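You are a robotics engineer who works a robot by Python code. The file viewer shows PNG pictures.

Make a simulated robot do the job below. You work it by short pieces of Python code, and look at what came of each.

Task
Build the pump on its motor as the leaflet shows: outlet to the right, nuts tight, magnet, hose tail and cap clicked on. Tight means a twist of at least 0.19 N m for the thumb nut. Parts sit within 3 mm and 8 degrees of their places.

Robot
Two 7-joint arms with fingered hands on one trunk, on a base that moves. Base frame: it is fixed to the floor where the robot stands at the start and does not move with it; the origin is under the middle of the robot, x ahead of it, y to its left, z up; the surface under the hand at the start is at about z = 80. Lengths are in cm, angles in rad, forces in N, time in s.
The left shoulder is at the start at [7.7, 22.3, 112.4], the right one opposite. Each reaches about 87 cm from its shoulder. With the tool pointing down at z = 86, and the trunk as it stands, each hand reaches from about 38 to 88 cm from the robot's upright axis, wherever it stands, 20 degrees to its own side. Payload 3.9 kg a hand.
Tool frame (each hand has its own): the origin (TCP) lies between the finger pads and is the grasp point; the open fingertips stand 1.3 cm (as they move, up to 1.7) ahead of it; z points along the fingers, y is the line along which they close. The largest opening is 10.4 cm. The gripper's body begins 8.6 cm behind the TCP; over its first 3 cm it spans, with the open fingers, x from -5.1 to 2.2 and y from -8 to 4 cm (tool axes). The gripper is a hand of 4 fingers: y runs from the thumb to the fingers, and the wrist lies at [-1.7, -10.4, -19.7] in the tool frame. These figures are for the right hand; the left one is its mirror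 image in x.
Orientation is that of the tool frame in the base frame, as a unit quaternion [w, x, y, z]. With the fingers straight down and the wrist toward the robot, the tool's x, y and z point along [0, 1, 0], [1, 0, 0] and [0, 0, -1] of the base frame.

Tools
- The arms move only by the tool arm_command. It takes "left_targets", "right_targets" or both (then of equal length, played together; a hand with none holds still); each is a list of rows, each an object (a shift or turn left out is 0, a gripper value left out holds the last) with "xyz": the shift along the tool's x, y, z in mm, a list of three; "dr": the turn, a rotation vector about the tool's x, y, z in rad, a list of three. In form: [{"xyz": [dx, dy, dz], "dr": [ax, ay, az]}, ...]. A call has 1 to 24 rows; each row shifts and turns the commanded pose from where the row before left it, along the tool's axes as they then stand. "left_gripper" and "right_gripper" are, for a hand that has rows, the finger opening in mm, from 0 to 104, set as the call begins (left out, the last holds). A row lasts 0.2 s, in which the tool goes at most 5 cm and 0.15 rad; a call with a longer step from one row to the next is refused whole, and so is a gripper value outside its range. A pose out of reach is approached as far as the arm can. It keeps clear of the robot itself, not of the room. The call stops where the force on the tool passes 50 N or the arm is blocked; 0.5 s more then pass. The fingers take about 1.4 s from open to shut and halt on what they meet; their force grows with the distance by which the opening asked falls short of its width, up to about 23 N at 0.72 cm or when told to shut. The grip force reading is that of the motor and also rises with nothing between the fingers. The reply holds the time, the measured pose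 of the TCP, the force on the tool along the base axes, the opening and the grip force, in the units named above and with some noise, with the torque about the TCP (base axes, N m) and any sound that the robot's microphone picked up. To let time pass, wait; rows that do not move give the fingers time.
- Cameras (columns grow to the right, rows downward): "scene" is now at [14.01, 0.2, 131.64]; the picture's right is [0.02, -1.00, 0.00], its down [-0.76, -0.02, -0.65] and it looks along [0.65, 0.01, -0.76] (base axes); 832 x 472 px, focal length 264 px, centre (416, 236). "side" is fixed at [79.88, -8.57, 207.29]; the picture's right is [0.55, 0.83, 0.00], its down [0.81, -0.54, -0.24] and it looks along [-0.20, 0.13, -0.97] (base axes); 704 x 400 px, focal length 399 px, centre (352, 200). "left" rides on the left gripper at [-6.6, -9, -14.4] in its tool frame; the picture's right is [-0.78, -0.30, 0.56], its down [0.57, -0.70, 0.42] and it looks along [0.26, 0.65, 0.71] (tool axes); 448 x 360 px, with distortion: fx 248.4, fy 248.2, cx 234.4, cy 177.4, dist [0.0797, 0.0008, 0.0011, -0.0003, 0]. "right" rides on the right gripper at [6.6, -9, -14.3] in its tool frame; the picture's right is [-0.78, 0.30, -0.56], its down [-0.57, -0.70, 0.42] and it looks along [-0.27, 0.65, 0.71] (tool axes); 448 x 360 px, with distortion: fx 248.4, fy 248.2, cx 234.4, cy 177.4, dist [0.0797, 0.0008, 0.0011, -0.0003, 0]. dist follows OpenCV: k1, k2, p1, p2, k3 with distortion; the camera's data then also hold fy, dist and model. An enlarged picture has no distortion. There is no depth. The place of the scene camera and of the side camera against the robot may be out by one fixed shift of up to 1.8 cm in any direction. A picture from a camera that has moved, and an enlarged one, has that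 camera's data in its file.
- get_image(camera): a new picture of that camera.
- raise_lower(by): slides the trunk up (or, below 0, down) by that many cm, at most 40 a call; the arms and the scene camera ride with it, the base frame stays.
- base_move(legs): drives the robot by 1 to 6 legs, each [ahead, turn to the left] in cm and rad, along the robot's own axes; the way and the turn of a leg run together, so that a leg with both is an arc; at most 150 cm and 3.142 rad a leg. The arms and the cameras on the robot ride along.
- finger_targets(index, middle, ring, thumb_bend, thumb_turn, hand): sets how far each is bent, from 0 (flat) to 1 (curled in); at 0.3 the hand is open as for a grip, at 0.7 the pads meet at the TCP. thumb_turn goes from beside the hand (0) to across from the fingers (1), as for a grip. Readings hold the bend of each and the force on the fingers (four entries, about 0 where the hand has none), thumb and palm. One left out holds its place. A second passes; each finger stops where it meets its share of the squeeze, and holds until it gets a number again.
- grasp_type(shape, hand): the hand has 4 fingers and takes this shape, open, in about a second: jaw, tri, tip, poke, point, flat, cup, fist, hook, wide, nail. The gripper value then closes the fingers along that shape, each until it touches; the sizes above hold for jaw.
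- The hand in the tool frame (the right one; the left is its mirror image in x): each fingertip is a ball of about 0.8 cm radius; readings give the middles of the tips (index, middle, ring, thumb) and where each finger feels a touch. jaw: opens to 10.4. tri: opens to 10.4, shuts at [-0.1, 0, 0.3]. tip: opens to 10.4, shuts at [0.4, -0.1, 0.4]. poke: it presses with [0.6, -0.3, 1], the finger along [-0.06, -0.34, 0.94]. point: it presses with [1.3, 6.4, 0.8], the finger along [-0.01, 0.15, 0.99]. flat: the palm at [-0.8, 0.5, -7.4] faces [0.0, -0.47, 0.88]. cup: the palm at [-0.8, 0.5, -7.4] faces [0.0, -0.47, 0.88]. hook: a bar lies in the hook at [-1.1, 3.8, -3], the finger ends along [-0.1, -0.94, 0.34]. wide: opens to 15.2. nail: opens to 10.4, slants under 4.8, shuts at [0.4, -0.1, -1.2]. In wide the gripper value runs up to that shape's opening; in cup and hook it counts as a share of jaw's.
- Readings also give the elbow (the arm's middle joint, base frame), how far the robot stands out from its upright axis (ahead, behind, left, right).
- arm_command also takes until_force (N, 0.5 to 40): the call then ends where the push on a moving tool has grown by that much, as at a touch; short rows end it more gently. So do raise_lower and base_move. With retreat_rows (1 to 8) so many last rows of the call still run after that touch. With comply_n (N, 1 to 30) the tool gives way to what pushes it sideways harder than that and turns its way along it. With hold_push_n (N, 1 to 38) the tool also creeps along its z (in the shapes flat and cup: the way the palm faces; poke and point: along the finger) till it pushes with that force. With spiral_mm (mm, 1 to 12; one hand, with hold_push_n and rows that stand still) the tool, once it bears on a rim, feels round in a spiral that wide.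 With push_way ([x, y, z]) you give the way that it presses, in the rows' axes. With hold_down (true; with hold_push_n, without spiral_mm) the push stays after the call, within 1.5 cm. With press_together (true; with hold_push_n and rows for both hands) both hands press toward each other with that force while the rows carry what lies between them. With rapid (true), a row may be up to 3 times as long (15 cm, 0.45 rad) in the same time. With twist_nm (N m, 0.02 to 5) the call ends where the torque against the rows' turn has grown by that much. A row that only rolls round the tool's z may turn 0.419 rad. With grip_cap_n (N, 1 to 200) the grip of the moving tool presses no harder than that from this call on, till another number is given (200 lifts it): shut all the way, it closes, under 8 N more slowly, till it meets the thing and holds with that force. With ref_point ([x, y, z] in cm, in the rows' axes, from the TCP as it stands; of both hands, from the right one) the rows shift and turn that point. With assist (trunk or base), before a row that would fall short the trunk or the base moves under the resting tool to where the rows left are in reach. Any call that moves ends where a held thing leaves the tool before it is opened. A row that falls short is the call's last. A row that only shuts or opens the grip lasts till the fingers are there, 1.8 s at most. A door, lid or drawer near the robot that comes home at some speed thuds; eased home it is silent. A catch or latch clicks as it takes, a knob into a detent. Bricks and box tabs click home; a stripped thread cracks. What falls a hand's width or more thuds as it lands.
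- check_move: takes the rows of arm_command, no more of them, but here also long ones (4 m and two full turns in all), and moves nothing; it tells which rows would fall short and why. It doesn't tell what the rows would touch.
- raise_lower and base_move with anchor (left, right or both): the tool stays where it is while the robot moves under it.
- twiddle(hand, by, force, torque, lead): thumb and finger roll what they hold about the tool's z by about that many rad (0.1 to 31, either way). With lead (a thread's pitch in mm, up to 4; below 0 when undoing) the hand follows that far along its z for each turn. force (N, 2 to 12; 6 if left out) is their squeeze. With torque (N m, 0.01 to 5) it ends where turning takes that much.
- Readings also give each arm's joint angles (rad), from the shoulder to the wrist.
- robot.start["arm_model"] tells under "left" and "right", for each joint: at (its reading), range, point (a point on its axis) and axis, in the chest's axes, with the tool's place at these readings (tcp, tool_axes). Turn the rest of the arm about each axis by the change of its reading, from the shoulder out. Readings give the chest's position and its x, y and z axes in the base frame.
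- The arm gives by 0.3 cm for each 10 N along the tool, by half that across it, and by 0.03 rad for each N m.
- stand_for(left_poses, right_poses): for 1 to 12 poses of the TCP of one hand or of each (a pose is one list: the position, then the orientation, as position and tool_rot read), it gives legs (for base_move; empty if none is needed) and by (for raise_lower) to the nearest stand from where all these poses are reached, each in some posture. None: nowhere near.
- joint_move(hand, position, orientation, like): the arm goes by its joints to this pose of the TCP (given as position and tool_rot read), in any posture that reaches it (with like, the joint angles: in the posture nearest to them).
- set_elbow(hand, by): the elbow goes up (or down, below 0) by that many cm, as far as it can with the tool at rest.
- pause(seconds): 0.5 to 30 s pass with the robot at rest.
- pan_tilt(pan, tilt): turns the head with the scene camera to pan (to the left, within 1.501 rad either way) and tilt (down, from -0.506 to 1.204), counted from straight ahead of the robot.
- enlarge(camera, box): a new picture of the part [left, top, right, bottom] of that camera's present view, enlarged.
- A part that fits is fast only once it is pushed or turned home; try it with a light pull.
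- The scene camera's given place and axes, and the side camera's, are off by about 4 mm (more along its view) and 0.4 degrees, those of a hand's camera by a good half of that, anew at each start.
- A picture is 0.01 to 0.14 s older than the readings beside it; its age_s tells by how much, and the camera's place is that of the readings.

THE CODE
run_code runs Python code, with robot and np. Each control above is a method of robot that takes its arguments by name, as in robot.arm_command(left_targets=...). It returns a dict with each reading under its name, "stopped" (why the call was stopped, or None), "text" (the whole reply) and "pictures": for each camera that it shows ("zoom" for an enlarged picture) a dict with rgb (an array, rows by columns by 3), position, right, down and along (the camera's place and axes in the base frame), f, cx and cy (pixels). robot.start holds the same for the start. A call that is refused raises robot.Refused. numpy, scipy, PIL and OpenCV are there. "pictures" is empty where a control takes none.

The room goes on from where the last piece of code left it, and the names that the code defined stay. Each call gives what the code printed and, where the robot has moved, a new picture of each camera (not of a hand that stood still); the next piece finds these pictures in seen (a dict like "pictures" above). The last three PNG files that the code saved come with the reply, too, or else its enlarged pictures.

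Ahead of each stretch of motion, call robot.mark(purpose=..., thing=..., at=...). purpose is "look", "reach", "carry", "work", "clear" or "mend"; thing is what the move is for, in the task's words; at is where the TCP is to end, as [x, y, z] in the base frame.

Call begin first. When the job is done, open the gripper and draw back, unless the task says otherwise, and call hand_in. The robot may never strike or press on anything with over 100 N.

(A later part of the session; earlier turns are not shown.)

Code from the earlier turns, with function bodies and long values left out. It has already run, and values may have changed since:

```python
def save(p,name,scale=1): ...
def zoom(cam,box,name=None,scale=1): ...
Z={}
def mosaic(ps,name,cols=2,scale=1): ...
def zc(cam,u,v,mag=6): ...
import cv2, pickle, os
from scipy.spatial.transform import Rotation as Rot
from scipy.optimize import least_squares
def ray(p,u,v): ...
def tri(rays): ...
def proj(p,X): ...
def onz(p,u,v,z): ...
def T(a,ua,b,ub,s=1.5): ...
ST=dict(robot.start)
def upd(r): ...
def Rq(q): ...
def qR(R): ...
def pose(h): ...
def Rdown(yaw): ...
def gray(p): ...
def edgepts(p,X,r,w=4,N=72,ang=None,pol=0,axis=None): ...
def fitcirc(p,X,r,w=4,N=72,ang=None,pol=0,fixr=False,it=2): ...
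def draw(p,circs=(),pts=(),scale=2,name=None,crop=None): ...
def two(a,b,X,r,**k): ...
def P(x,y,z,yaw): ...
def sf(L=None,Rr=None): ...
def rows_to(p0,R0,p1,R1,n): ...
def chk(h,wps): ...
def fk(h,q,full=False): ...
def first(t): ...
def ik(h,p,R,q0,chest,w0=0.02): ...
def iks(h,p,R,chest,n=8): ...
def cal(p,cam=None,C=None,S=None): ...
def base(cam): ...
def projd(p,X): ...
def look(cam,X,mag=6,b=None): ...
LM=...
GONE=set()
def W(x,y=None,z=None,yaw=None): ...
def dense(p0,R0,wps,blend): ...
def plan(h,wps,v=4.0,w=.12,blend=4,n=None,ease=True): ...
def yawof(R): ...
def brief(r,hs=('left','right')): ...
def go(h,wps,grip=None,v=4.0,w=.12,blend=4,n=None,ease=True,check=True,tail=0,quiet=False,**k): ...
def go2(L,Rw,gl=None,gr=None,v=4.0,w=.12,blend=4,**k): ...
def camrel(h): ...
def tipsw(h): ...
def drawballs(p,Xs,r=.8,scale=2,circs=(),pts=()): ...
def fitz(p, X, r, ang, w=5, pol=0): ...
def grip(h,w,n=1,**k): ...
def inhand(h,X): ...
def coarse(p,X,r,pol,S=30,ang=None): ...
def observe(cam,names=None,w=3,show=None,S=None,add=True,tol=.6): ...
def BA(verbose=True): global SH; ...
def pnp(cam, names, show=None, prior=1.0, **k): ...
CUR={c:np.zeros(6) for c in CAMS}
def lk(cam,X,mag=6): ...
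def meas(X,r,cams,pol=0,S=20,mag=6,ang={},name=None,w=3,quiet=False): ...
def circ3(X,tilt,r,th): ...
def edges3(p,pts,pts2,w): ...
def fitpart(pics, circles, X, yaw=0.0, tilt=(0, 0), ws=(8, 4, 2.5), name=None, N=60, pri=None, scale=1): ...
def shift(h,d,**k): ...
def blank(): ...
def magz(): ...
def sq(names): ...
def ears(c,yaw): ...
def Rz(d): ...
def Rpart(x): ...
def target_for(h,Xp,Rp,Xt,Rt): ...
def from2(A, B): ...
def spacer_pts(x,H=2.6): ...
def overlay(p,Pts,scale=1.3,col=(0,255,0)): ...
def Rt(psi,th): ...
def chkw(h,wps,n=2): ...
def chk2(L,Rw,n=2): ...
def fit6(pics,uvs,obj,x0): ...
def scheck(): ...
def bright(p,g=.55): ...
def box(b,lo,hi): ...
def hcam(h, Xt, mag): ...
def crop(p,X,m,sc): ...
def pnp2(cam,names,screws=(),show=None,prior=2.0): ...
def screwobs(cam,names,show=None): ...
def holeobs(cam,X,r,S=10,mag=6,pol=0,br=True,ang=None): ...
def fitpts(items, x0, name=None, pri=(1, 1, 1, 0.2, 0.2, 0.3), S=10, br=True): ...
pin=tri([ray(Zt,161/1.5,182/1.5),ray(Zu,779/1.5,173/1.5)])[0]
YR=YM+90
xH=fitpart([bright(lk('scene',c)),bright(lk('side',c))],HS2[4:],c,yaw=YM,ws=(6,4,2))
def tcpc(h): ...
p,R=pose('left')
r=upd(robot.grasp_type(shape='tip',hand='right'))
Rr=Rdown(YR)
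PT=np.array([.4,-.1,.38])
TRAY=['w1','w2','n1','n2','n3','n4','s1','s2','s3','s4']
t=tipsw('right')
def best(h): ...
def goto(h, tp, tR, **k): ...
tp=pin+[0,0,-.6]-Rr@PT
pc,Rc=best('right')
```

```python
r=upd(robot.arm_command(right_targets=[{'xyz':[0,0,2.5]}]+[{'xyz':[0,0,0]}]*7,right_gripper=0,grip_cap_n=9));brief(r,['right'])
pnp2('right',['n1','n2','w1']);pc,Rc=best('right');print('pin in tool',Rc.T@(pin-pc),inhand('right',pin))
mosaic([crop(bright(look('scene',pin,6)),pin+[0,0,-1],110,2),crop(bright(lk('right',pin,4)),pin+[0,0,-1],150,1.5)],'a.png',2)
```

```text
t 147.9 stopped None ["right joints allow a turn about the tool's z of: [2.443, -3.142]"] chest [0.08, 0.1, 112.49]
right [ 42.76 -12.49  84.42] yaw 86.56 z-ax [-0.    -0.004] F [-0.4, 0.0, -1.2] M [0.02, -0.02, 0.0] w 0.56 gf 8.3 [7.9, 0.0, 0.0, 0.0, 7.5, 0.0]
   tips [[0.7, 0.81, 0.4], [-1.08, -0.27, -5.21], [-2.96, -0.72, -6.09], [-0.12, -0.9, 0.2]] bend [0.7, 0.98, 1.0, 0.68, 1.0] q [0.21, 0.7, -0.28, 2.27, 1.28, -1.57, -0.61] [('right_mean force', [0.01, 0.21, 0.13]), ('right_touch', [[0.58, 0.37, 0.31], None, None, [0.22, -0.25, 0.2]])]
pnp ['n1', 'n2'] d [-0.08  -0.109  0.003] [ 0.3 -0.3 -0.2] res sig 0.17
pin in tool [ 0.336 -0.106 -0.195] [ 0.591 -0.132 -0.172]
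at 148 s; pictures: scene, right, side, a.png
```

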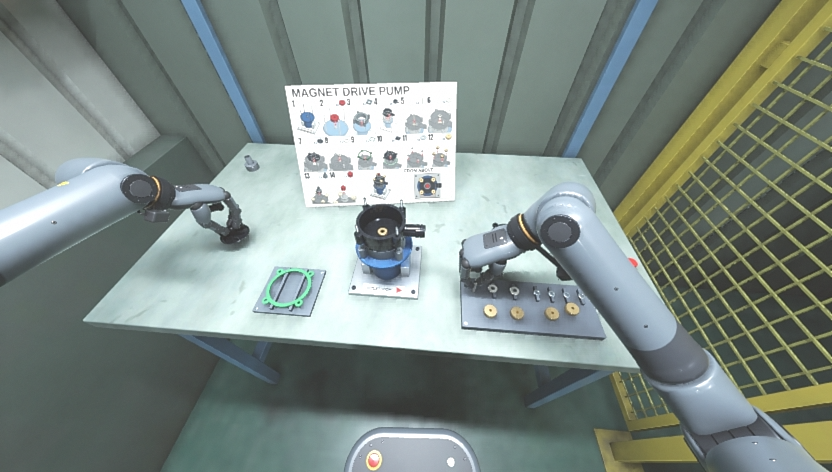

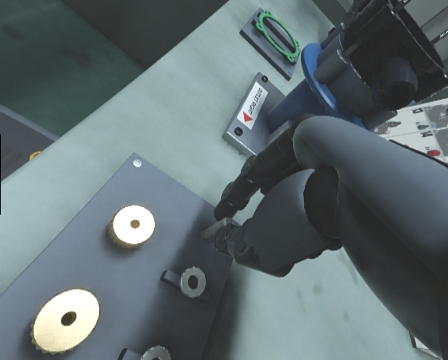

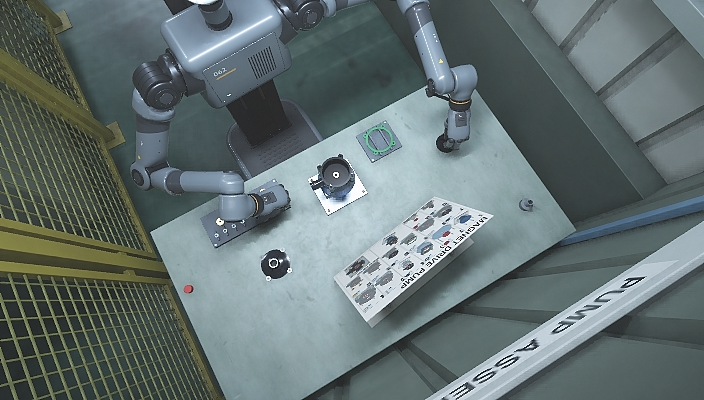

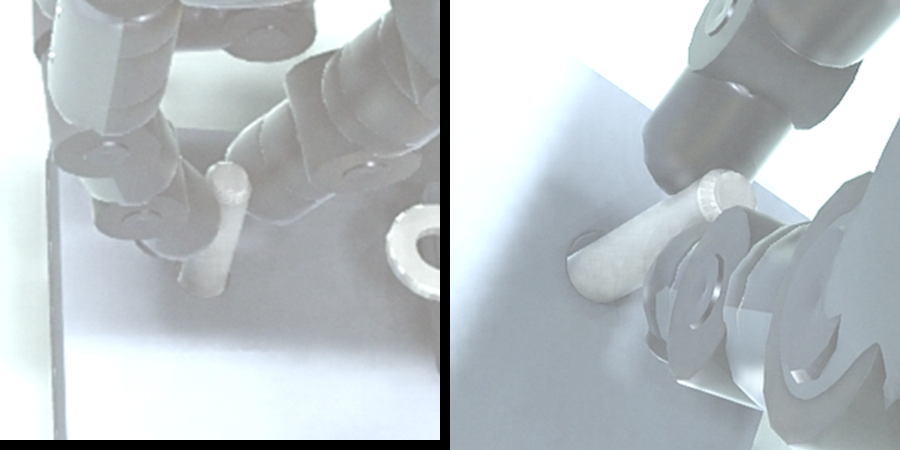

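```python
p,R=pose('right');B=LM['bush'][0];R7=Rdown(YR-15); PT=np.array([.38,0,-.2])
tp=np.array([B[0],B[1],99.2])-R7@PT
robot.mark(purpose='carry',thing='shaft pin',at=[tp[0],tp[1],96.6])
go('right',[W(p+[0,0,6],R),W(p+[1,3,19.5],R),W([tp[0],tp[1],105.5],R7),W(tp,R7)],blend=[2,6,2.5],v=3.2)
pnp2('right',['NL','NR','FL','FR','gFL','gFR','gNL','gNR','bush'])
pc,Rc=best('right');c=pc+Rc@[.38,0,1.8]
A1=bright(look('scene',c,6),.8);A2=bright(lk('right',c,3.5),.8)
mosaic([crop(A1,c,130,2),cv2.resize(A2['rgb'],None,fx=1.45,fy=1.45)],'a.png',2);print(c,proj(A1,c))
```

```text
t 151.4 stopped None ["right joints allow a turn about the tool's z of: [2.967, -3.142]"] chest [-0.01, -0.01, 112.57]
right [48.03  5.87 99.1 ] yaw 71.24 z-ax [0.001 0.004] F [-0.5, 0.6, -0.4] M [0.0, -0.04, 0.02] w 0.55 gf 8.6 [7.8, 0.1, 0.0, 0.0, 7.9, 0.1]
   tips [[0.7, 0.81, 0.4], [-1.07, -0.24, -5.63], [-3.09, -0.49, -6.37], [-0.12, -0.9, 0.2]] bend [0.7, 1.0, 1.0, 0.68, 1.0] q [0.94, 0.56, -0.66, 2.09, 1.19, -1.48, 0.14] [('right_touch', [[0.44, 0.36, 0.31], None, None, [0.15, -0.35, 0.16]])]
pnp ['NL', 'NR', 'FR', 'gFL', 'gFR', 'gNL', 'gNR', 'bush'] d [-0.001 -0.16   0.048] [-3.6 -1.  -2.2] res sig 0.45
[47.61   5.976 97.262] [[416.062 236.018]]
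at 151 s; pictures: scene, right, side, a.png
```

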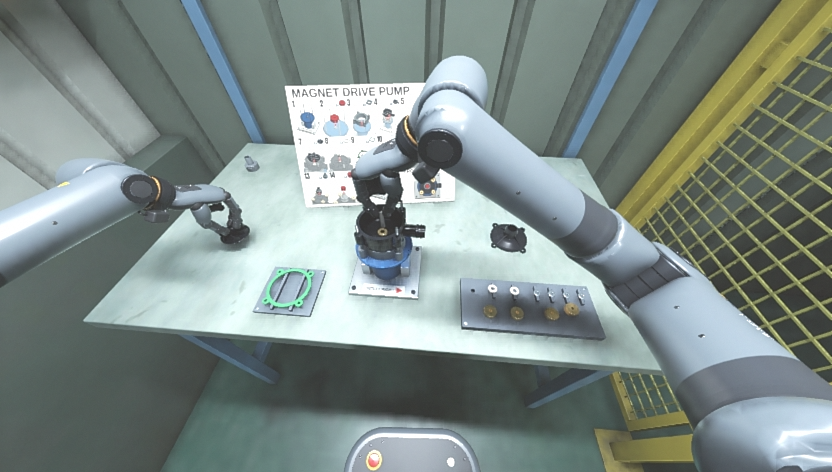

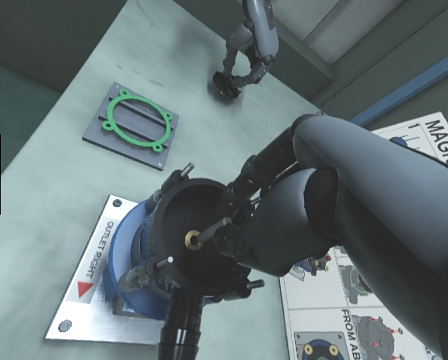

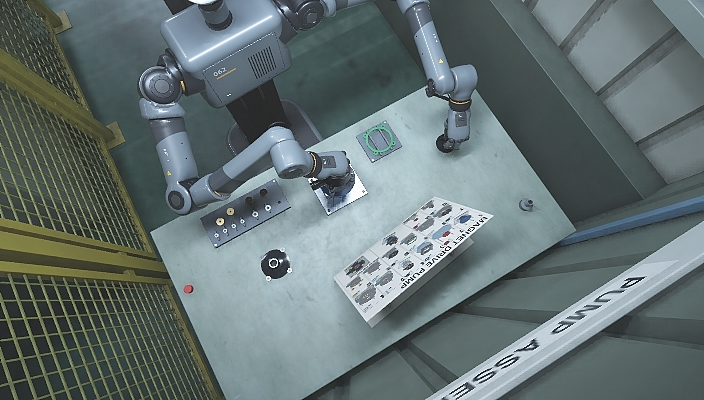

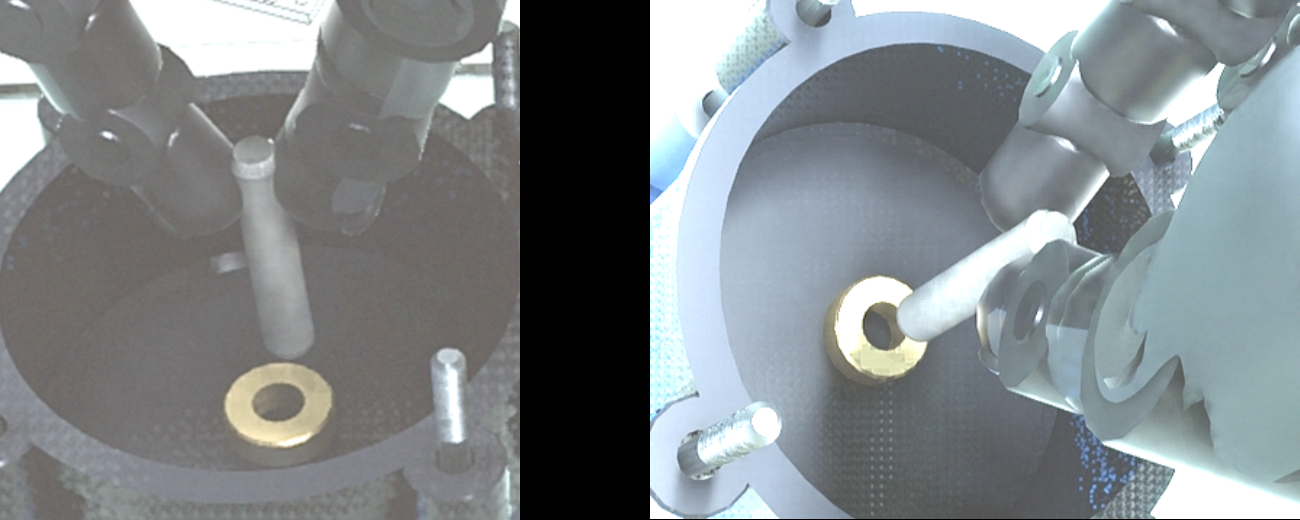

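```python
def cylfit(pics,T,Bm,r,rng=(.3,.92),ws=(7,4,2),name=None,sc=2):
    # axis through (x,y) at the heights of T and Bm
    x=np.r_[T[:2],Bm[:2]].astype(float)
    def sil(x,p):
        A=np.r_[x[:2],T[2]];Bq=np.r_[x[2:],Bm[2]];d=(Bq-A)/np.linalg.norm(Bq-A);L=[]
        for t in np.linspace(*rng,25):
            C=A+(Bq-A)*t;n=np.cross(d,C-p['position']);n/=np.linalg.norm(n);L+=[C+r*n,C-r*n]
        L=np.array(L);return L,L+d*.01
    for w in ws:
        E=[edges3(p,*sil(x,p),w) for p in pics]
        s=least_squares(lambda x:np.concatenate([(((proj(p,sil(x,p)[0])-e)*n).sum(1))[ok] for p,(e,n,ok) in zip(pics,E)]),x,loss='cauchy',f_scale=max(.5,w/5));x=s.x
    A=np.r_[x[:2],T[2]];Bq=np.r_[x[2:],Bm[2]];print('axis',A,Bq,'inl',(abs(s.fun)<1).sum(),len(s.fun))
    if name: mosaic([crop(dict(p,rgb=overlay(p,sil(x,p)[0],1)),(A+Bq)/2,110,sc) for p in pics],name,len(pics))
    return A,Bq
T0=tri([ray(A1,416-130+254/2,236-130+152/2),ray(A2,(1054-650)/1.45,228/1.45)]);B0=tri([ray(A1,416-130+290/2,236-130+337/2),ray(A2,(920-650)/1.45,318/1.45)]);print(T0,B0)
A1,A2=look('scene',c,6),lk('right',c,3.5)
A,Bq=cylfit([A1,A2],T0[0],B0[0],.385,name='a.png')
d=(Bq-A)/np.linalg.norm(Bq-A);print(np.degrees(d[:2]),np.linalg.norm(Bq-A),Bq-B)
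```

```text
(array([47.504,  5.829, 99.638]), [np.float64(0.010949089857960325), np.float64(0.010949089857950157)]) (array([47.668,  5.691, 95.49 ]), [np.float64(0.000189104345123255), np.float64(0.00018910434510929875)])
axis [47.633  5.85  99.638] [47.639  5.691 95.49 ] inl 81 91
[ 0.079 -2.193] 4.150549034934183 [-0.255 -0.372  1.799]
at 151 s; pictures: a.png
```

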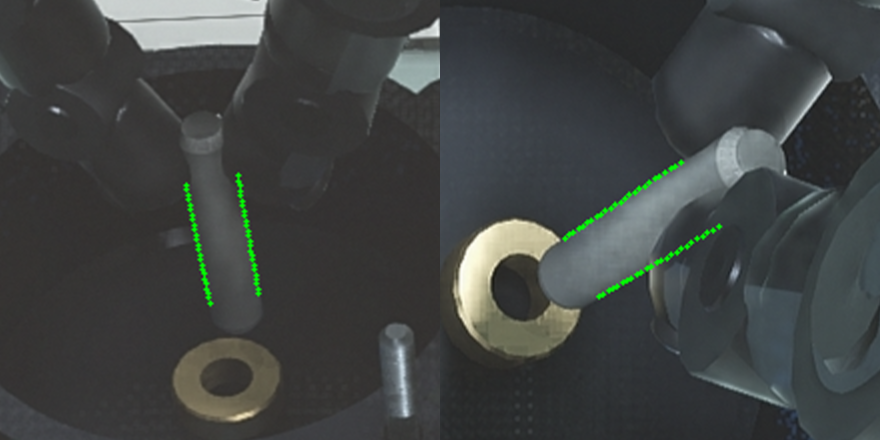

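```python
def align(d):
    # rotation that takes the downward axis d to straight down
    d=np.array(d)/np.linalg.norm(d);ax=np.cross(d,[0,0,-1]);return Rot.from_rotvec(ax).as_matrix()
d=np.array([.05,-.16,-4.15]);D=align(d);foot=np.array([47.65,5.69,95.4])
p,R=pose('right');tp=B+[0,0,.45]+D@(p-foot)
go('right',[W(tp,D@R)],v=.6,w=.02,quiet=True)
pnp2('right',['NL','NR','FR','gFL','gFR','gNL','gNR'])
c=B+[0,0,2.5];A1,A2=look('scene',c,6),lk('right',c,3.5)
A,Bq=cylfit([A1,A2],B+[0,0,4.7],B+[0,0,.55],.385,name='a.png',ws=(10,6,3,2))
d=(Bq-A)/np.linalg.norm(Bq-A);print(np.degrees(d[:2]),Bq-B)
```

```text
pnp ['NL', 'NR', 'FR', 'gFL', 'gFR', 'gNL', 'gNR'] d [-0.074 -0.199 -0.012] [-3.5 -0.4 -0.1] res sig 0.53
axis [47.963  6.117 98.391] [47.899  6.134 94.241] inl 84 94
[-0.881  0.231] [0.005 0.071 0.55 ]
at 153 s; pictures: scene, right, side, a.png
```

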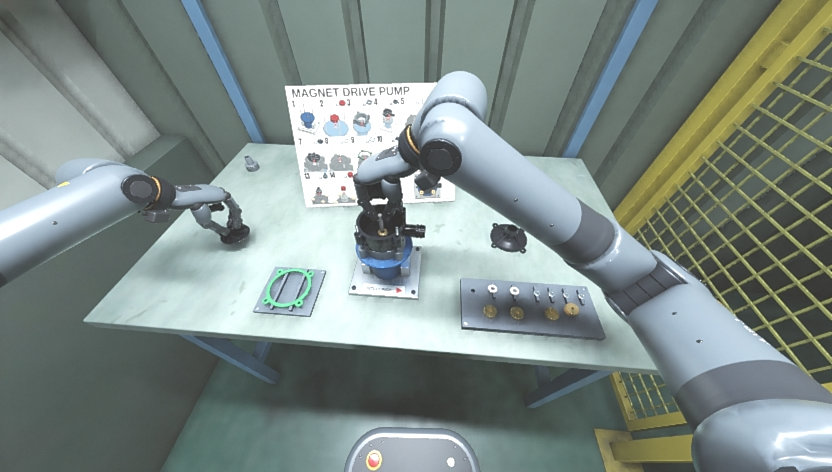

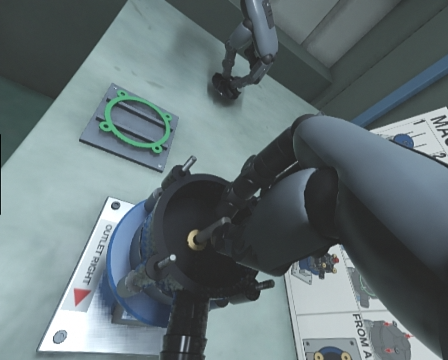

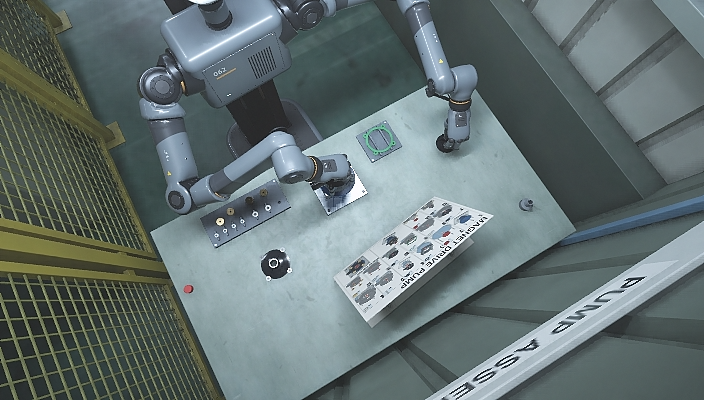

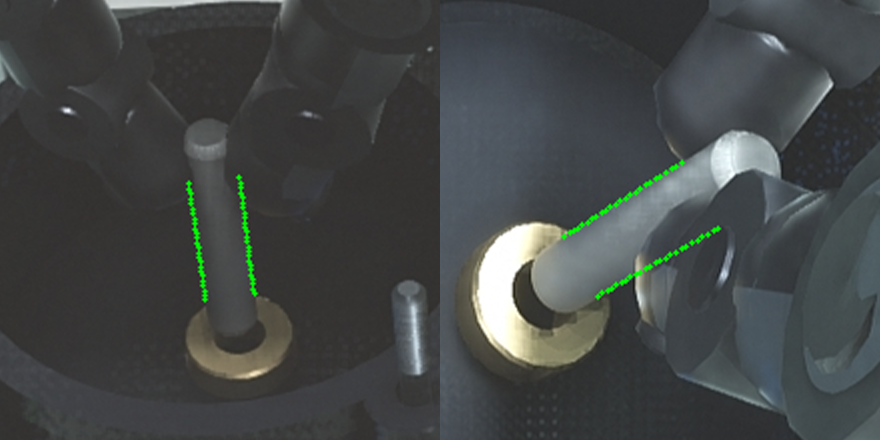

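```python
p,R=pose('right')
robot.mark(purpose='work',thing='shaft pin',at=(p+[0,-.06,-1.2]).tolist())
r=go('right',[W(p+[0,-.06,-.15],R),W(p+[-.02,-.06,-1.8],R)],v=.15,blend=.03,ease=False,until_force=3.5)
print(pose('right')[0]-p)
pnp2('right',['NL','NR','FR','gFL','gFR','gNL','gNR'])
c=B+[0,0,2];A1,A2=look('scene',c,6),lk('right',c,3.5)
A,Bq=cylfit([A1,A2],B+[0,0,3.4],B+[0,0,0],.385,name='a.png',ws=(6,3,2));print(Bq-B)
print(meas(A,.28,['right','scene'],S=25,mag=6))
```

```text
t 155.1 stopped stopped in row 10 (right hand): the force on the tool changed by as much as was asked; the commanded pose now lies on the row's line, as far along as the tool got ["right joints allow a turn about the tool's z of: [2.618, -3.142]", "stopped in row 10 (right hand): the force on the tool changed by as much as was asked; the commanded pose now lies on the row's line, as far along as the tool got"] chest [-0.03, -0.0, 112.56]
right [48.45  6.12 96.82] yaw 71.34 z-ax [-0.008  0.036] F [-0.1, -0.1, 2.0] M [0.0, 0.04, 0.0] w 0.44 gf 9.0 [8.3, 0.0, 0.1, 0.0, 8.4, 0.1]
   tips [[0.77, 0.92, 0.37], [-1.07, -0.24, -5.63], [-3.09, -0.49, -6.37], [-0.02, -0.92, 0.34]] bend [0.7, 1.0, 1.0, 0.69, 1.0] q [0.89, 0.56, -0.68, 2.08, 1.16, -1.42, 0.11] [('right_touch', [[0.62, 0.37, 0.3], None, None, [0.16, -0.3, 0.31]])]
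[-0.01 -0.03 -1.01]
pnp ['NL', 'NR', 'FR', 'gFL', 'gFR', 'gNL', 'gNR'] d [-0.034 -0.028  0.069] [-3.  -0.3 -1.2] res sig 0.39
axis [48.044  6.064 97.091] [47.889  6.067 93.691] inl 84 95
[-0.004  0.004  0.   ]
   right [48.196  6.182 97.091] r 0.295 rms 0.14 n 40
   scene [48.27   6.11  97.091] r 0.290 rms 0.29 n 64
  -> [48.06   6.068 97.307] gap [0.002 0.002]
[48.06   6.068 97.307]
at 155 s; pictures: scene, right, side, a.png
```

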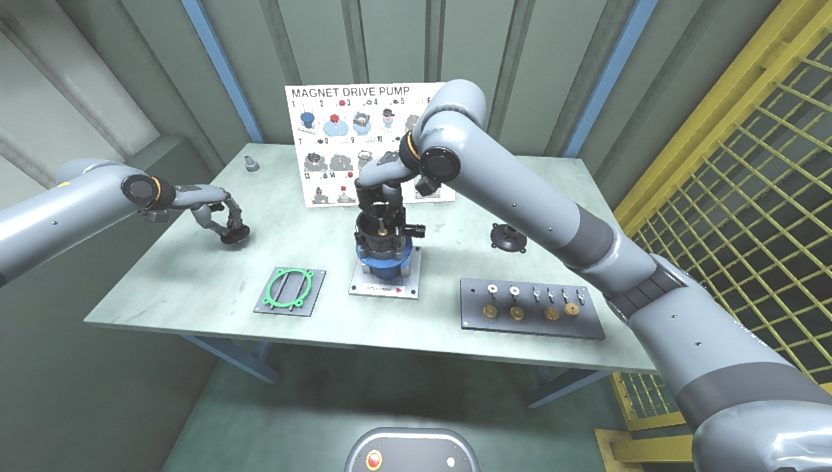

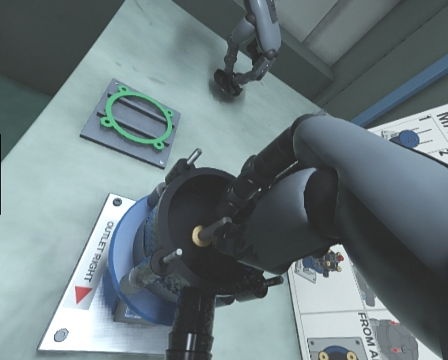

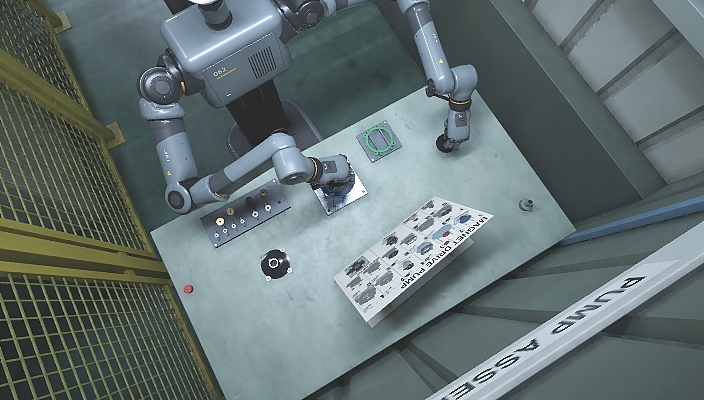

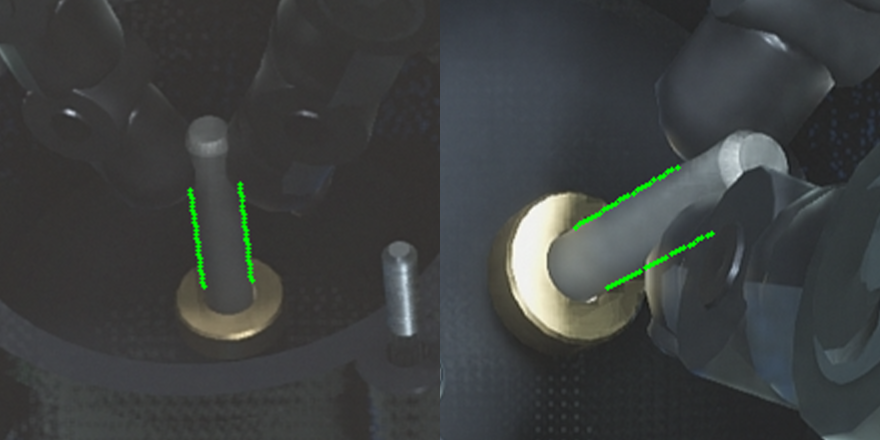

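```python
p,R=pose('right');w1=LM['w1'][0]
robot.mark(purpose='clear',thing='shaft pin',at=(p+[0,0,5]).tolist())
grip('right',20)
PT=np.array([.4,-.05,.35]); tp=w1+[0,0,-.15]-Rr@PT
robot.mark(purpose='reach',thing='white washer',at=tp.tolist())
go('right',[W(p+[0,0,6],R),W(tp[0]+1,tp[1]+3,101,YR),W(tp+[0,0,9],Rr),W(tp+[0,0,2.6],Rr)],blend=[2.5,6,3],v=3.5,quiet=True)
pnp2('right',['n1','n2','n3','w1','w2','s1','s2'])
PINT=meas([48.0,6.06,97.3],.285,['side','scene'],S=8,mag=6,name='b.png');print(PINT-B)
Zt=cal(Z['sc_tray'],'scene');Zu=cal(Z['si_tray'],'side')
print('tray top',tri([ray(Zt,1192/1.5,608/1.5),ray(Zu,112/1.5,329/1.5)]),tri([ray(Zt,1037/1.5,207/1.5),ray(Zu,236/1.5,581/1.5)]))
q=lk('right',w1,4); print('w bottom',fitz(q,w1+[0,0,-.28],.9,(170,250),w=6),fitcirc(q,w1,.87,w=3)['r'],w1)
save(q,'a.png',1.5)
```

```text
t 156.6 stopped None ["right joints allow a turn about the tool's z of: [2.618, -3.142]"] chest [-0.01, -0.0, 112.57]
right [48.51  5.9  96.72] yaw 71.34 z-ax [-0.008  0.036] F [-0.8, -0.4, -0.3] M [0.01, 0.01, 0.01] w 2.03 gf 0.0 [0.0, 0.1, 0.1, 0.1, 0.1, 0.1]
   tips [[0.87, 1.72, 0.33], [-1.1, -0.38, -4.78], [-2.94, -0.74, -5.61], [0.03, -1.84, 0.3]] bend [0.63, 0.93, 0.95, 0.63, 1.0] q [0.88, 0.57, -0.68, 2.08, 1.16, -1.42, 0.11] [('right_mean force', [0.18, 0.09, 0.37])]
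pnp ['n1', 'n2', 'w2'] d [-0.117 -0.203  0.018] [-0.5 -0.1 -0.9] res sig 1.38
   side [47.963  6.055 97.3  ] r 0.386 rms 0.06 n 72
   scene [47.787  6.043 97.3  ] r 0.400 rms 0.26 n 68
  -> [47.922  6.073 97.161] gap [0.002 0.002]
[0.029 0.01  3.469]
tray top (array([ 32.705, -36.487,  81.7  ]), [np.float64(0.009635173381476594), np.float64(0.00963517338148797)]) (array([ 43.542, -37.139,  81.771]), [np.float64(0.00013633226333036104), np.float64(0.00013633226332141808)])
w bottom (np.float64(82.665), np.float64(0.007)) 0.8894219156144711 [ 42.067 -16.531  82.889]
at 160 s; pictures: scene, right, side, b.png, a.png
```

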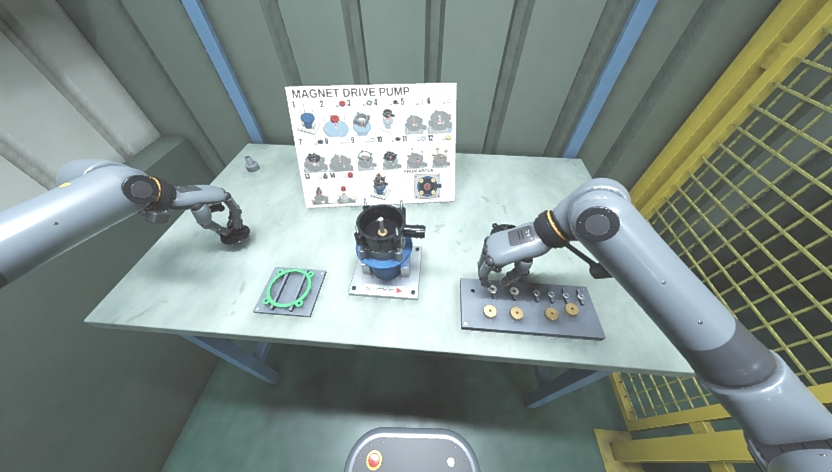

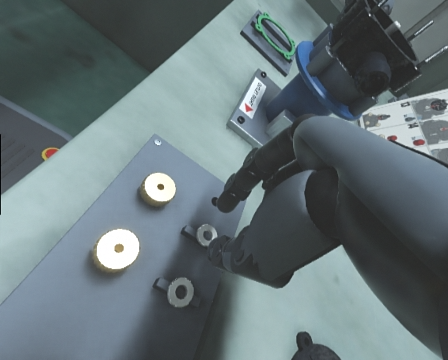

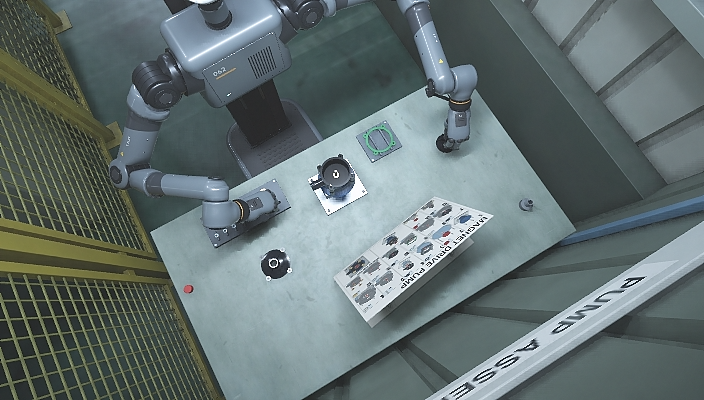

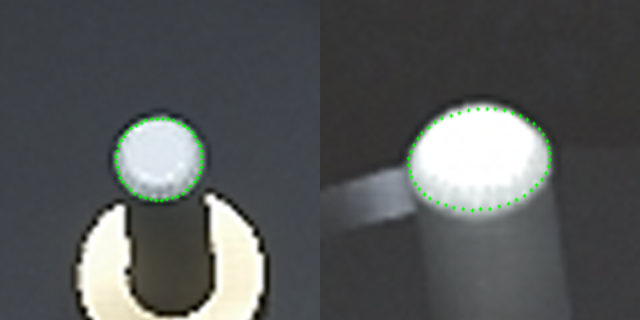

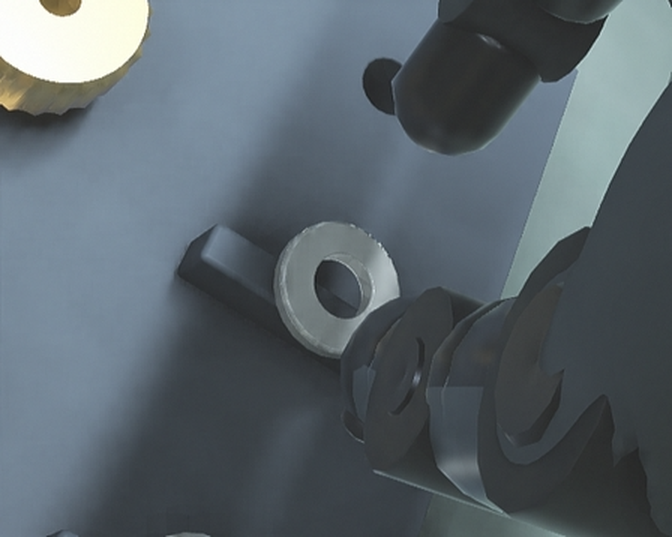

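```python
pc,Rc=best('right');p,R=pose('right');print(pc,p)
tl=np.array(ST['right_fingertips']);t=pc+tl@Rc.T
q1=bright(look('scene',pc,6),.8);q2=bright(lk('right',t[0],5),.8)
def ballcrop(q,X,m,sc):
    im=drawballs(q,[X],scale=sc);c=proj(q,X)[0]*sc;return cv2.getRectSubPix(im,(int(2*m*sc),int(2*m*sc)),(float(c[0]),float(c[1])))
mosaic([ballcrop(q1,t[0],45,5),ballcrop(q1,t[3],45,5),ballcrop(q2,t[0],90,2.5)],'a.png',3);print(tl)
```

```text
[ 42.173 -16.467  85.767] [ 42.32 -16.47  85.77]
[[ 0.87  1.72  0.33]
 [-1.13 -0.31 -4.62]
 [-2.96 -0.73 -5.39]
 [ 0.03 -1.84  0.3 ]]
at 160 s; pictures: a.png
```

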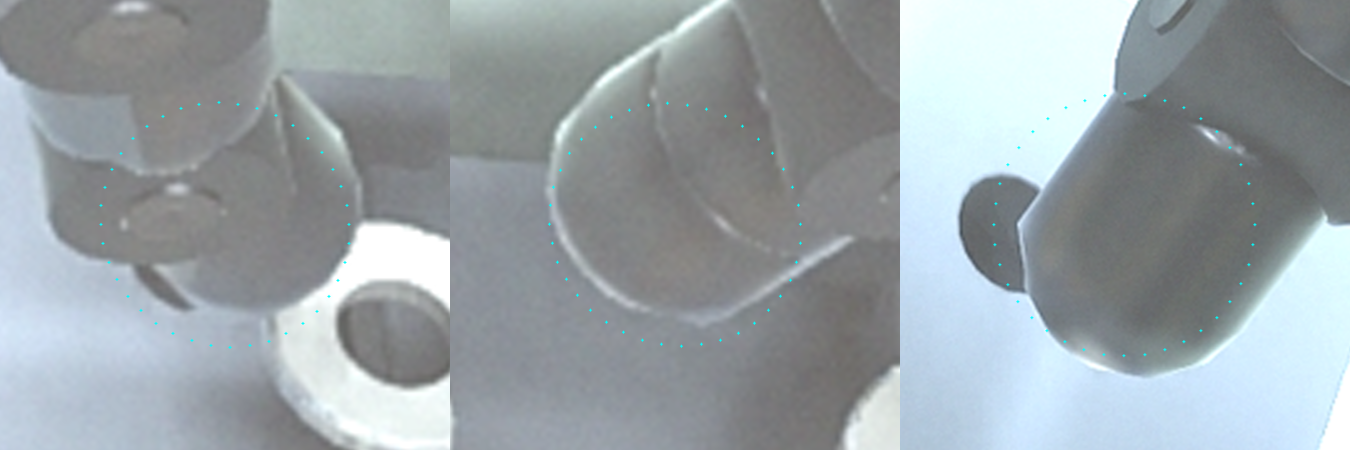

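```python
def best(h):
    pc,Rc=tcpc(h);p,R=pose(h);return (pc+p)/2,Rc
PT=np.array([.42,-.07,.33]); tp=w1+[0,0,-.15]-Rr@PT
goto('right',tp,Rr,v=.7,grip=28,quiet=True)
pnp2('right',['n1','n2','n3','w1','w2']);pc,Rc=tcpc('right');print('washer mid in tool',Rc.T@(w1+[0,0,-.15]-pc),inhand('right',w1+[0,0,-.15]),ST['right_fingertips'])
blank()
```

```text
pnp ['n1', 'n2', 'w2'] d [-0.014 -0.062 -0.08 ] [-1.9  0.3  0. ] res sig 1.68
washer mid in tool [ 0.318 -0.218  0.281] [ 0.499 -0.206  0.233] [[0.9, 2.11, 0.39], [-1.13, -0.31, -4.62], [-2.96, -0.73, -5.39], [-0.11, -2.31, 0.32]]
at 161 s; pictures: scene, right, side, z.png
```

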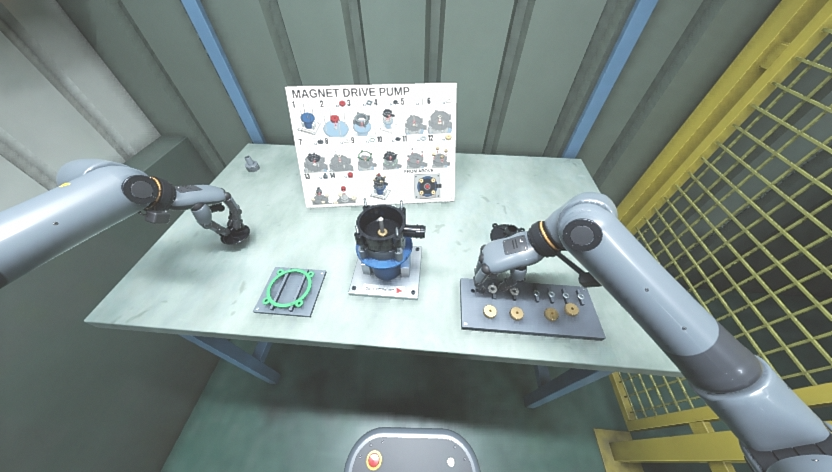

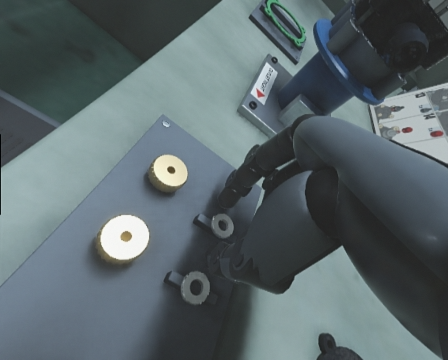

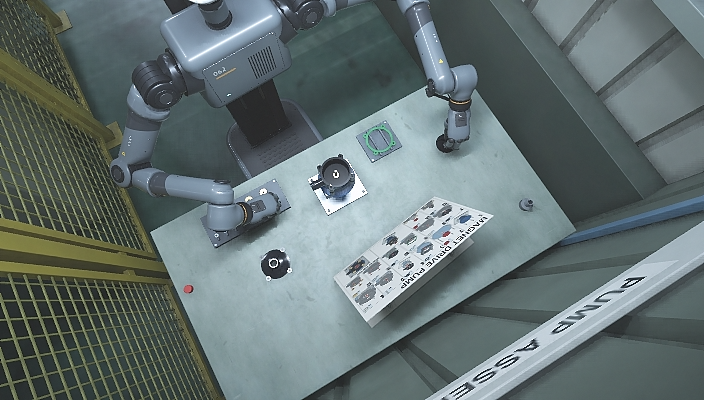

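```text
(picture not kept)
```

```python
GONE.add('w1')
r=upd(robot.arm_command(right_targets=[{'xyz':[0,-1.2,-.4]}]+[{'xyz':[0,0,0]}]*8,right_gripper=0,grip_cap_n=6));brief(r,['right'])
pnp2('right',['n1','n2','n3','w2'])
WW=[(0,0,0,.428),(0,0,0,.87)]
xw=fitpart([lk('right',w1,6),lk('scene',w1,6)],WW,w1,ws=(10,5,3,2),name='a.png',scale=2);print(xw[:3]-w1,inhand('right',xw[:3]))
```

```text
t 163.6 stopped None ["right joints allow a turn about the tool's z of: [2.618, -2.967]"] chest [-0.04, -0.01, 112.71]
right [ 42.64 -16.43  83.07] yaw 86.10 z-ax [-0.002  0.002] F [-0.5, -0.3, 0.3] M [-0.02, -0.03, 0.01] w 1.54 gf 6.1 [4.5, 0.0, 0.1, 0.0, 4.5, 0.1]
   tips [[0.86, 1.23, 0.34], [-1.12, -0.32, -5.59], [-3.04, -0.56, -6.4], [-0.01, -1.44, 0.22]] bend [0.67, 1.0, 1.0, 0.65, 1.0] q [0.15, 0.87, -0.24, 2.25, 1.41, -1.45, -0.7] [('right_mean force', [-0.02, -0.07, 0.2]), ('right_touch', [[0.66, 0.71, 0.31], None, None, [0.13, -0.96, 0.23]])]
pnp ['n1', 'n2', 'w2'] d [-0.062 -0.092  0.032] [-1.8 -0.1 -1.1] res sig 2.09
fit X [ 42.121 -16.633  82.962] tilt deg [-0.67 -0.43] yaw -0.37 inl 124/175 sd [ 0.01  0.01  0.01  0.69  0.73 34.23]
[ 0.054 -0.101  0.073] [ 0.503 -0.238  0.109]
at 164 s; pictures: scene, right, side, a.png
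```

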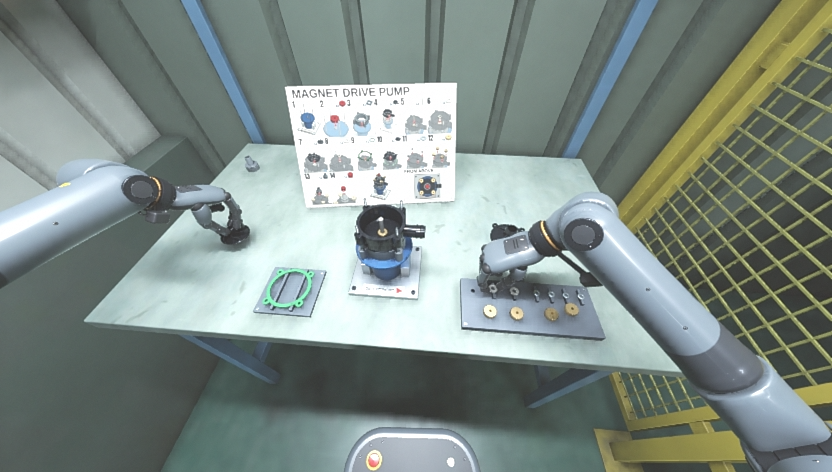

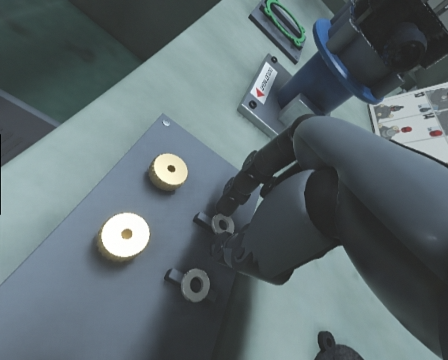

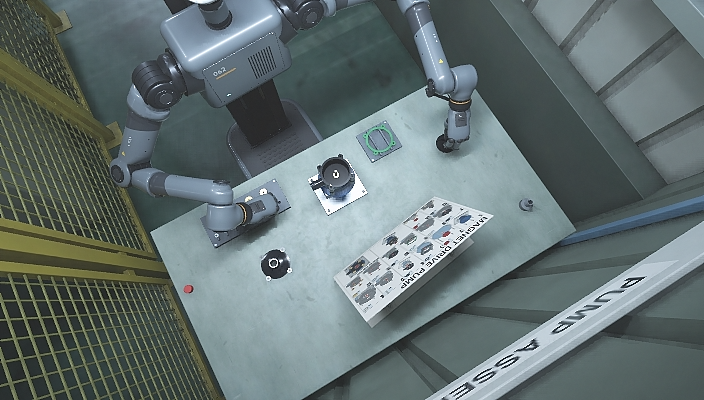

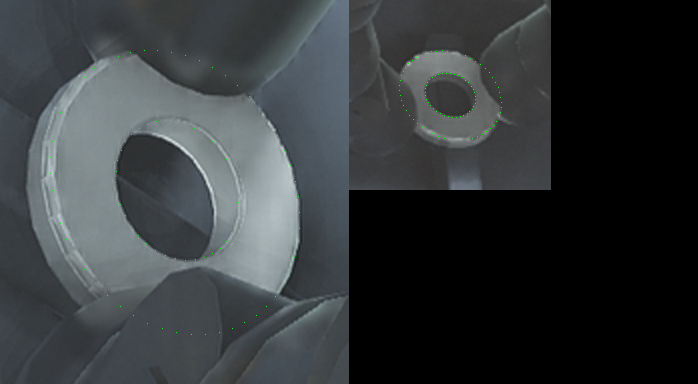

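```python
PINT=np.array([47.925,6.072,97.28])
p,R=pose('right');WT=np.array([.42,-.13,.12]);tp=PINT+[0,0,.85]-R7@WT
robot.mark(purpose='carry',thing='white washer',at=[tp[0],tp[1],96.6])
go('right',[W(p+[0,0,5],R),W(p+[2,4,18],R),W([tp[0],tp[1],102.5],R7),W(tp,R7)],blend=[2,6,2],v=3.2)
MOT=['NL','NR','FR','FL','gFL','gFR','gNL','gNR']
pnp2('right',MOT)
pc,Rc=best('right');c=pc+Rc@WT
xw=fitpart([lk('right',c,6),lk('scene',c,6)],WW,c,ws=(14,8,4,2),name='a.png',scale=2);print(xw[:3]-PINT)
```

```text
t 167.0 stopped None ["right joints allow a turn about the tool's z of: [2.967, -3.142]"] chest [-0.04, 0.02, 112.66]
right [48.16  6.22 98.46] yaw 71.70 z-ax [0. 0.] F [-1.1, 0.2, 0.4] M [0.01, 0.01, 0.0] w 1.65 gf 5.6 [4.7, 0.0, 0.0, 0.1, 4.5, 0.0]
   tips [[0.78, 1.25, 0.44], [-1.09, -0.19, -5.66], [-2.99, -0.45, -6.51], [-0.01, -1.44, 0.22]] bend [0.67, 1.0, 1.0, 0.64, 1.0] q [0.94, 0.57, -0.69, 2.08, 1.18, -1.46, 0.13] [('right_touch', [[0.61, 0.8, 0.27], None, None, [0.24, -0.81, 0.25]])]
pnp ['NL', 'NR', 'FR', 'gFL', 'gFR', 'gNL', 'gNR'] d [-0.025 -0.141 -0.016] [-2.4  0.  -0.5] res sig 0.44
fit X [47.638  6.085 98.239] tilt deg [-3.03 -3.21] yaw 0.05 inl 107/169 sd [ 0.02  0.01  0.03  1.    0.62 34.2 ]
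[-0.287  0.013  0.959]
at 167 s; pictures: scene, right, side, a.png
```

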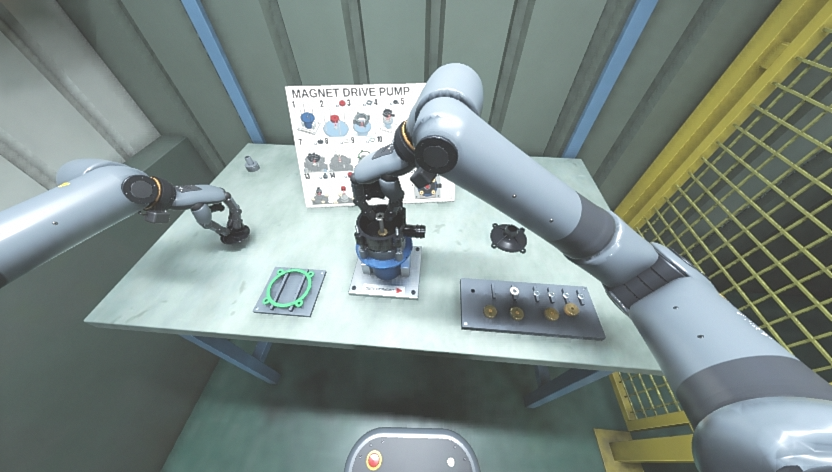

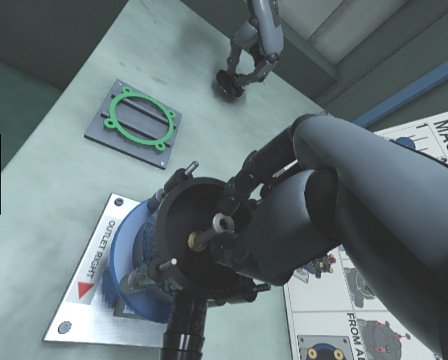

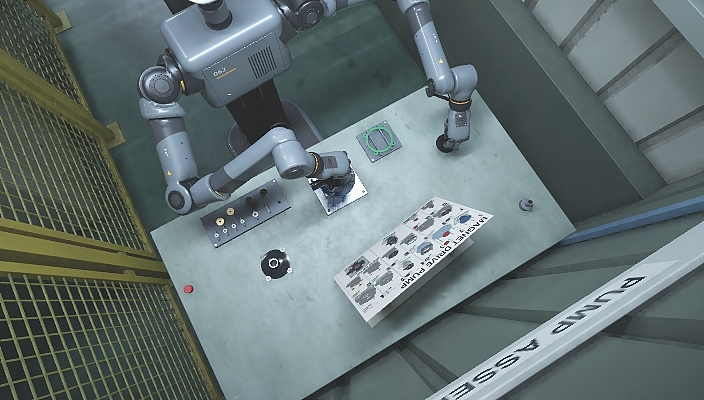

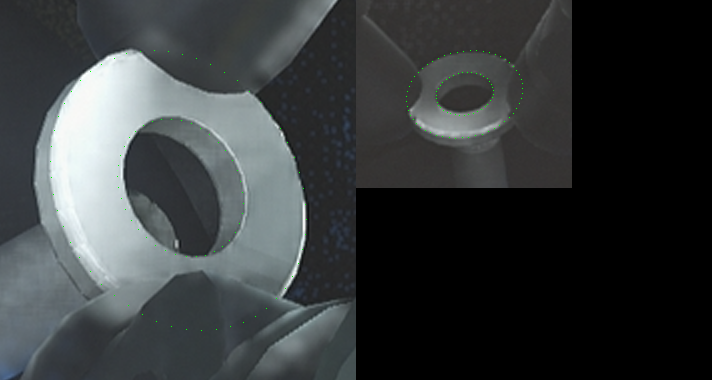

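```python
d=PINT+[0,0,.55]-xw[:3]
shift('right',d,v=.5,quiet=True)
pnp2('right',MOT)
c=xw[:3]+d
xw=fitpart([lk('right',c,6),bright(lk('scene',c,6),.8)],WW,c,tilt=xw[3:5],ws=(8,4,2),name='a.png',scale=2);print(xw[:3]-PINT)
```

```text
pnp ['NL', 'NR', 'gFL', 'gFR', 'gNL', 'gNR'] d [-0.078 -0.154 -0.014] [-2.4 -1.9 -1.1] res sig 0.41
fit X [47.933  6.018 97.769] tilt deg [-3.49 -3.4 ] yaw 1.79 inl 111/174 sd [ 0.02  0.01  0.02  0.89  0.57 35.03]
[ 0.008 -0.054  0.489]
at 168 s; pictures: scene, right, side, a.png
```

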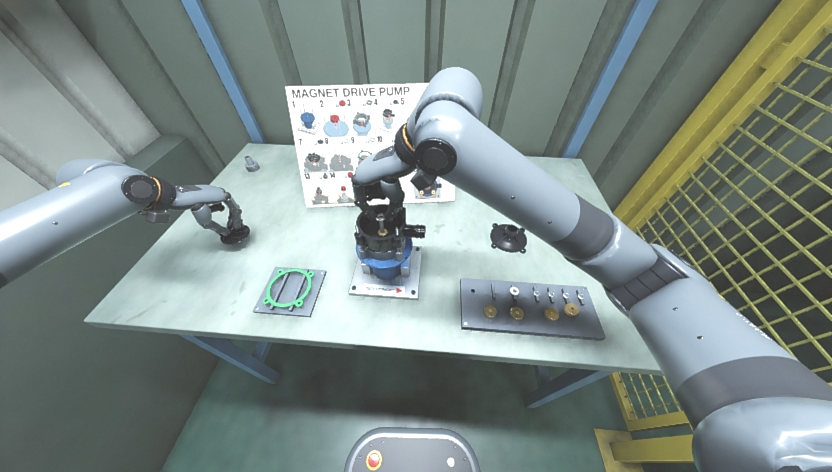

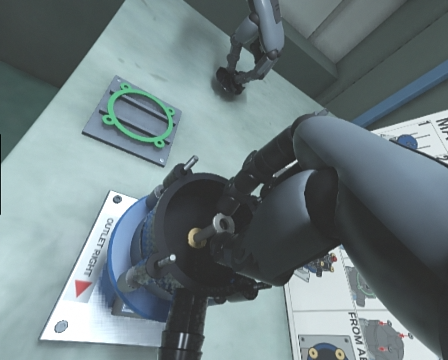

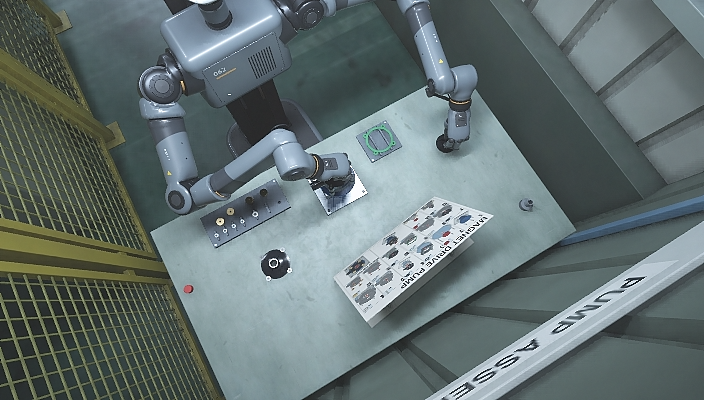

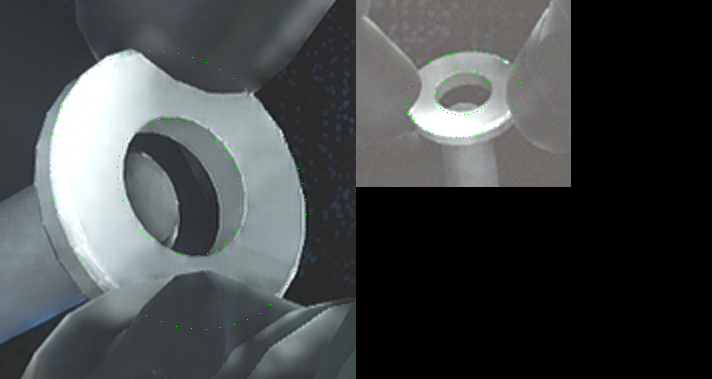

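```python
p,R=pose('right')
r=go('right',[W(p+[0,.04,-.1],R),W(p+[0,.04,-2.3],R)],v=.2,blend=.03,ease=False,until_force=2.5)
c=xw[:3]+pose('right')[0]-p
mosaic([crop(bright(look('scene',c,6),.8),c,80,2.5),bright(look('right',c,4),.8)['rgb']],'a.png',2)
```

```text
t 170.8 stopped None ["right joints allow a turn about the tool's z of: [2.618, -3.142]"] chest [-0.04, -0.01, 112.66]
right [48.45  5.98 95.58] yaw 71.70 z-ax [ 0.002 -0.   ] F [0.5, -0.1, 0.3] M [-0.04, -0.02, -0.01] w 1.59 gf 5.7 [4.4, 0.1, 0.0, 0.1, 4.4, 0.0]
   tips [[0.76, 1.29, 0.31], [-1.09, -0.19, -5.66], [-2.99, -0.45, -6.51], [-0.01, -1.44, 0.22]] bend [0.67, 1.0, 1.0, 0.64, 1.0] q [0.89, 0.57, -0.72, 2.07, 1.14, -1.42, 0.1] [('right_touch', [[0.61, 0.76, 0.24], None, None, [0.22, -0.86, 0.35]])]
at 171 s; pictures: scene, right, side, a.png
```

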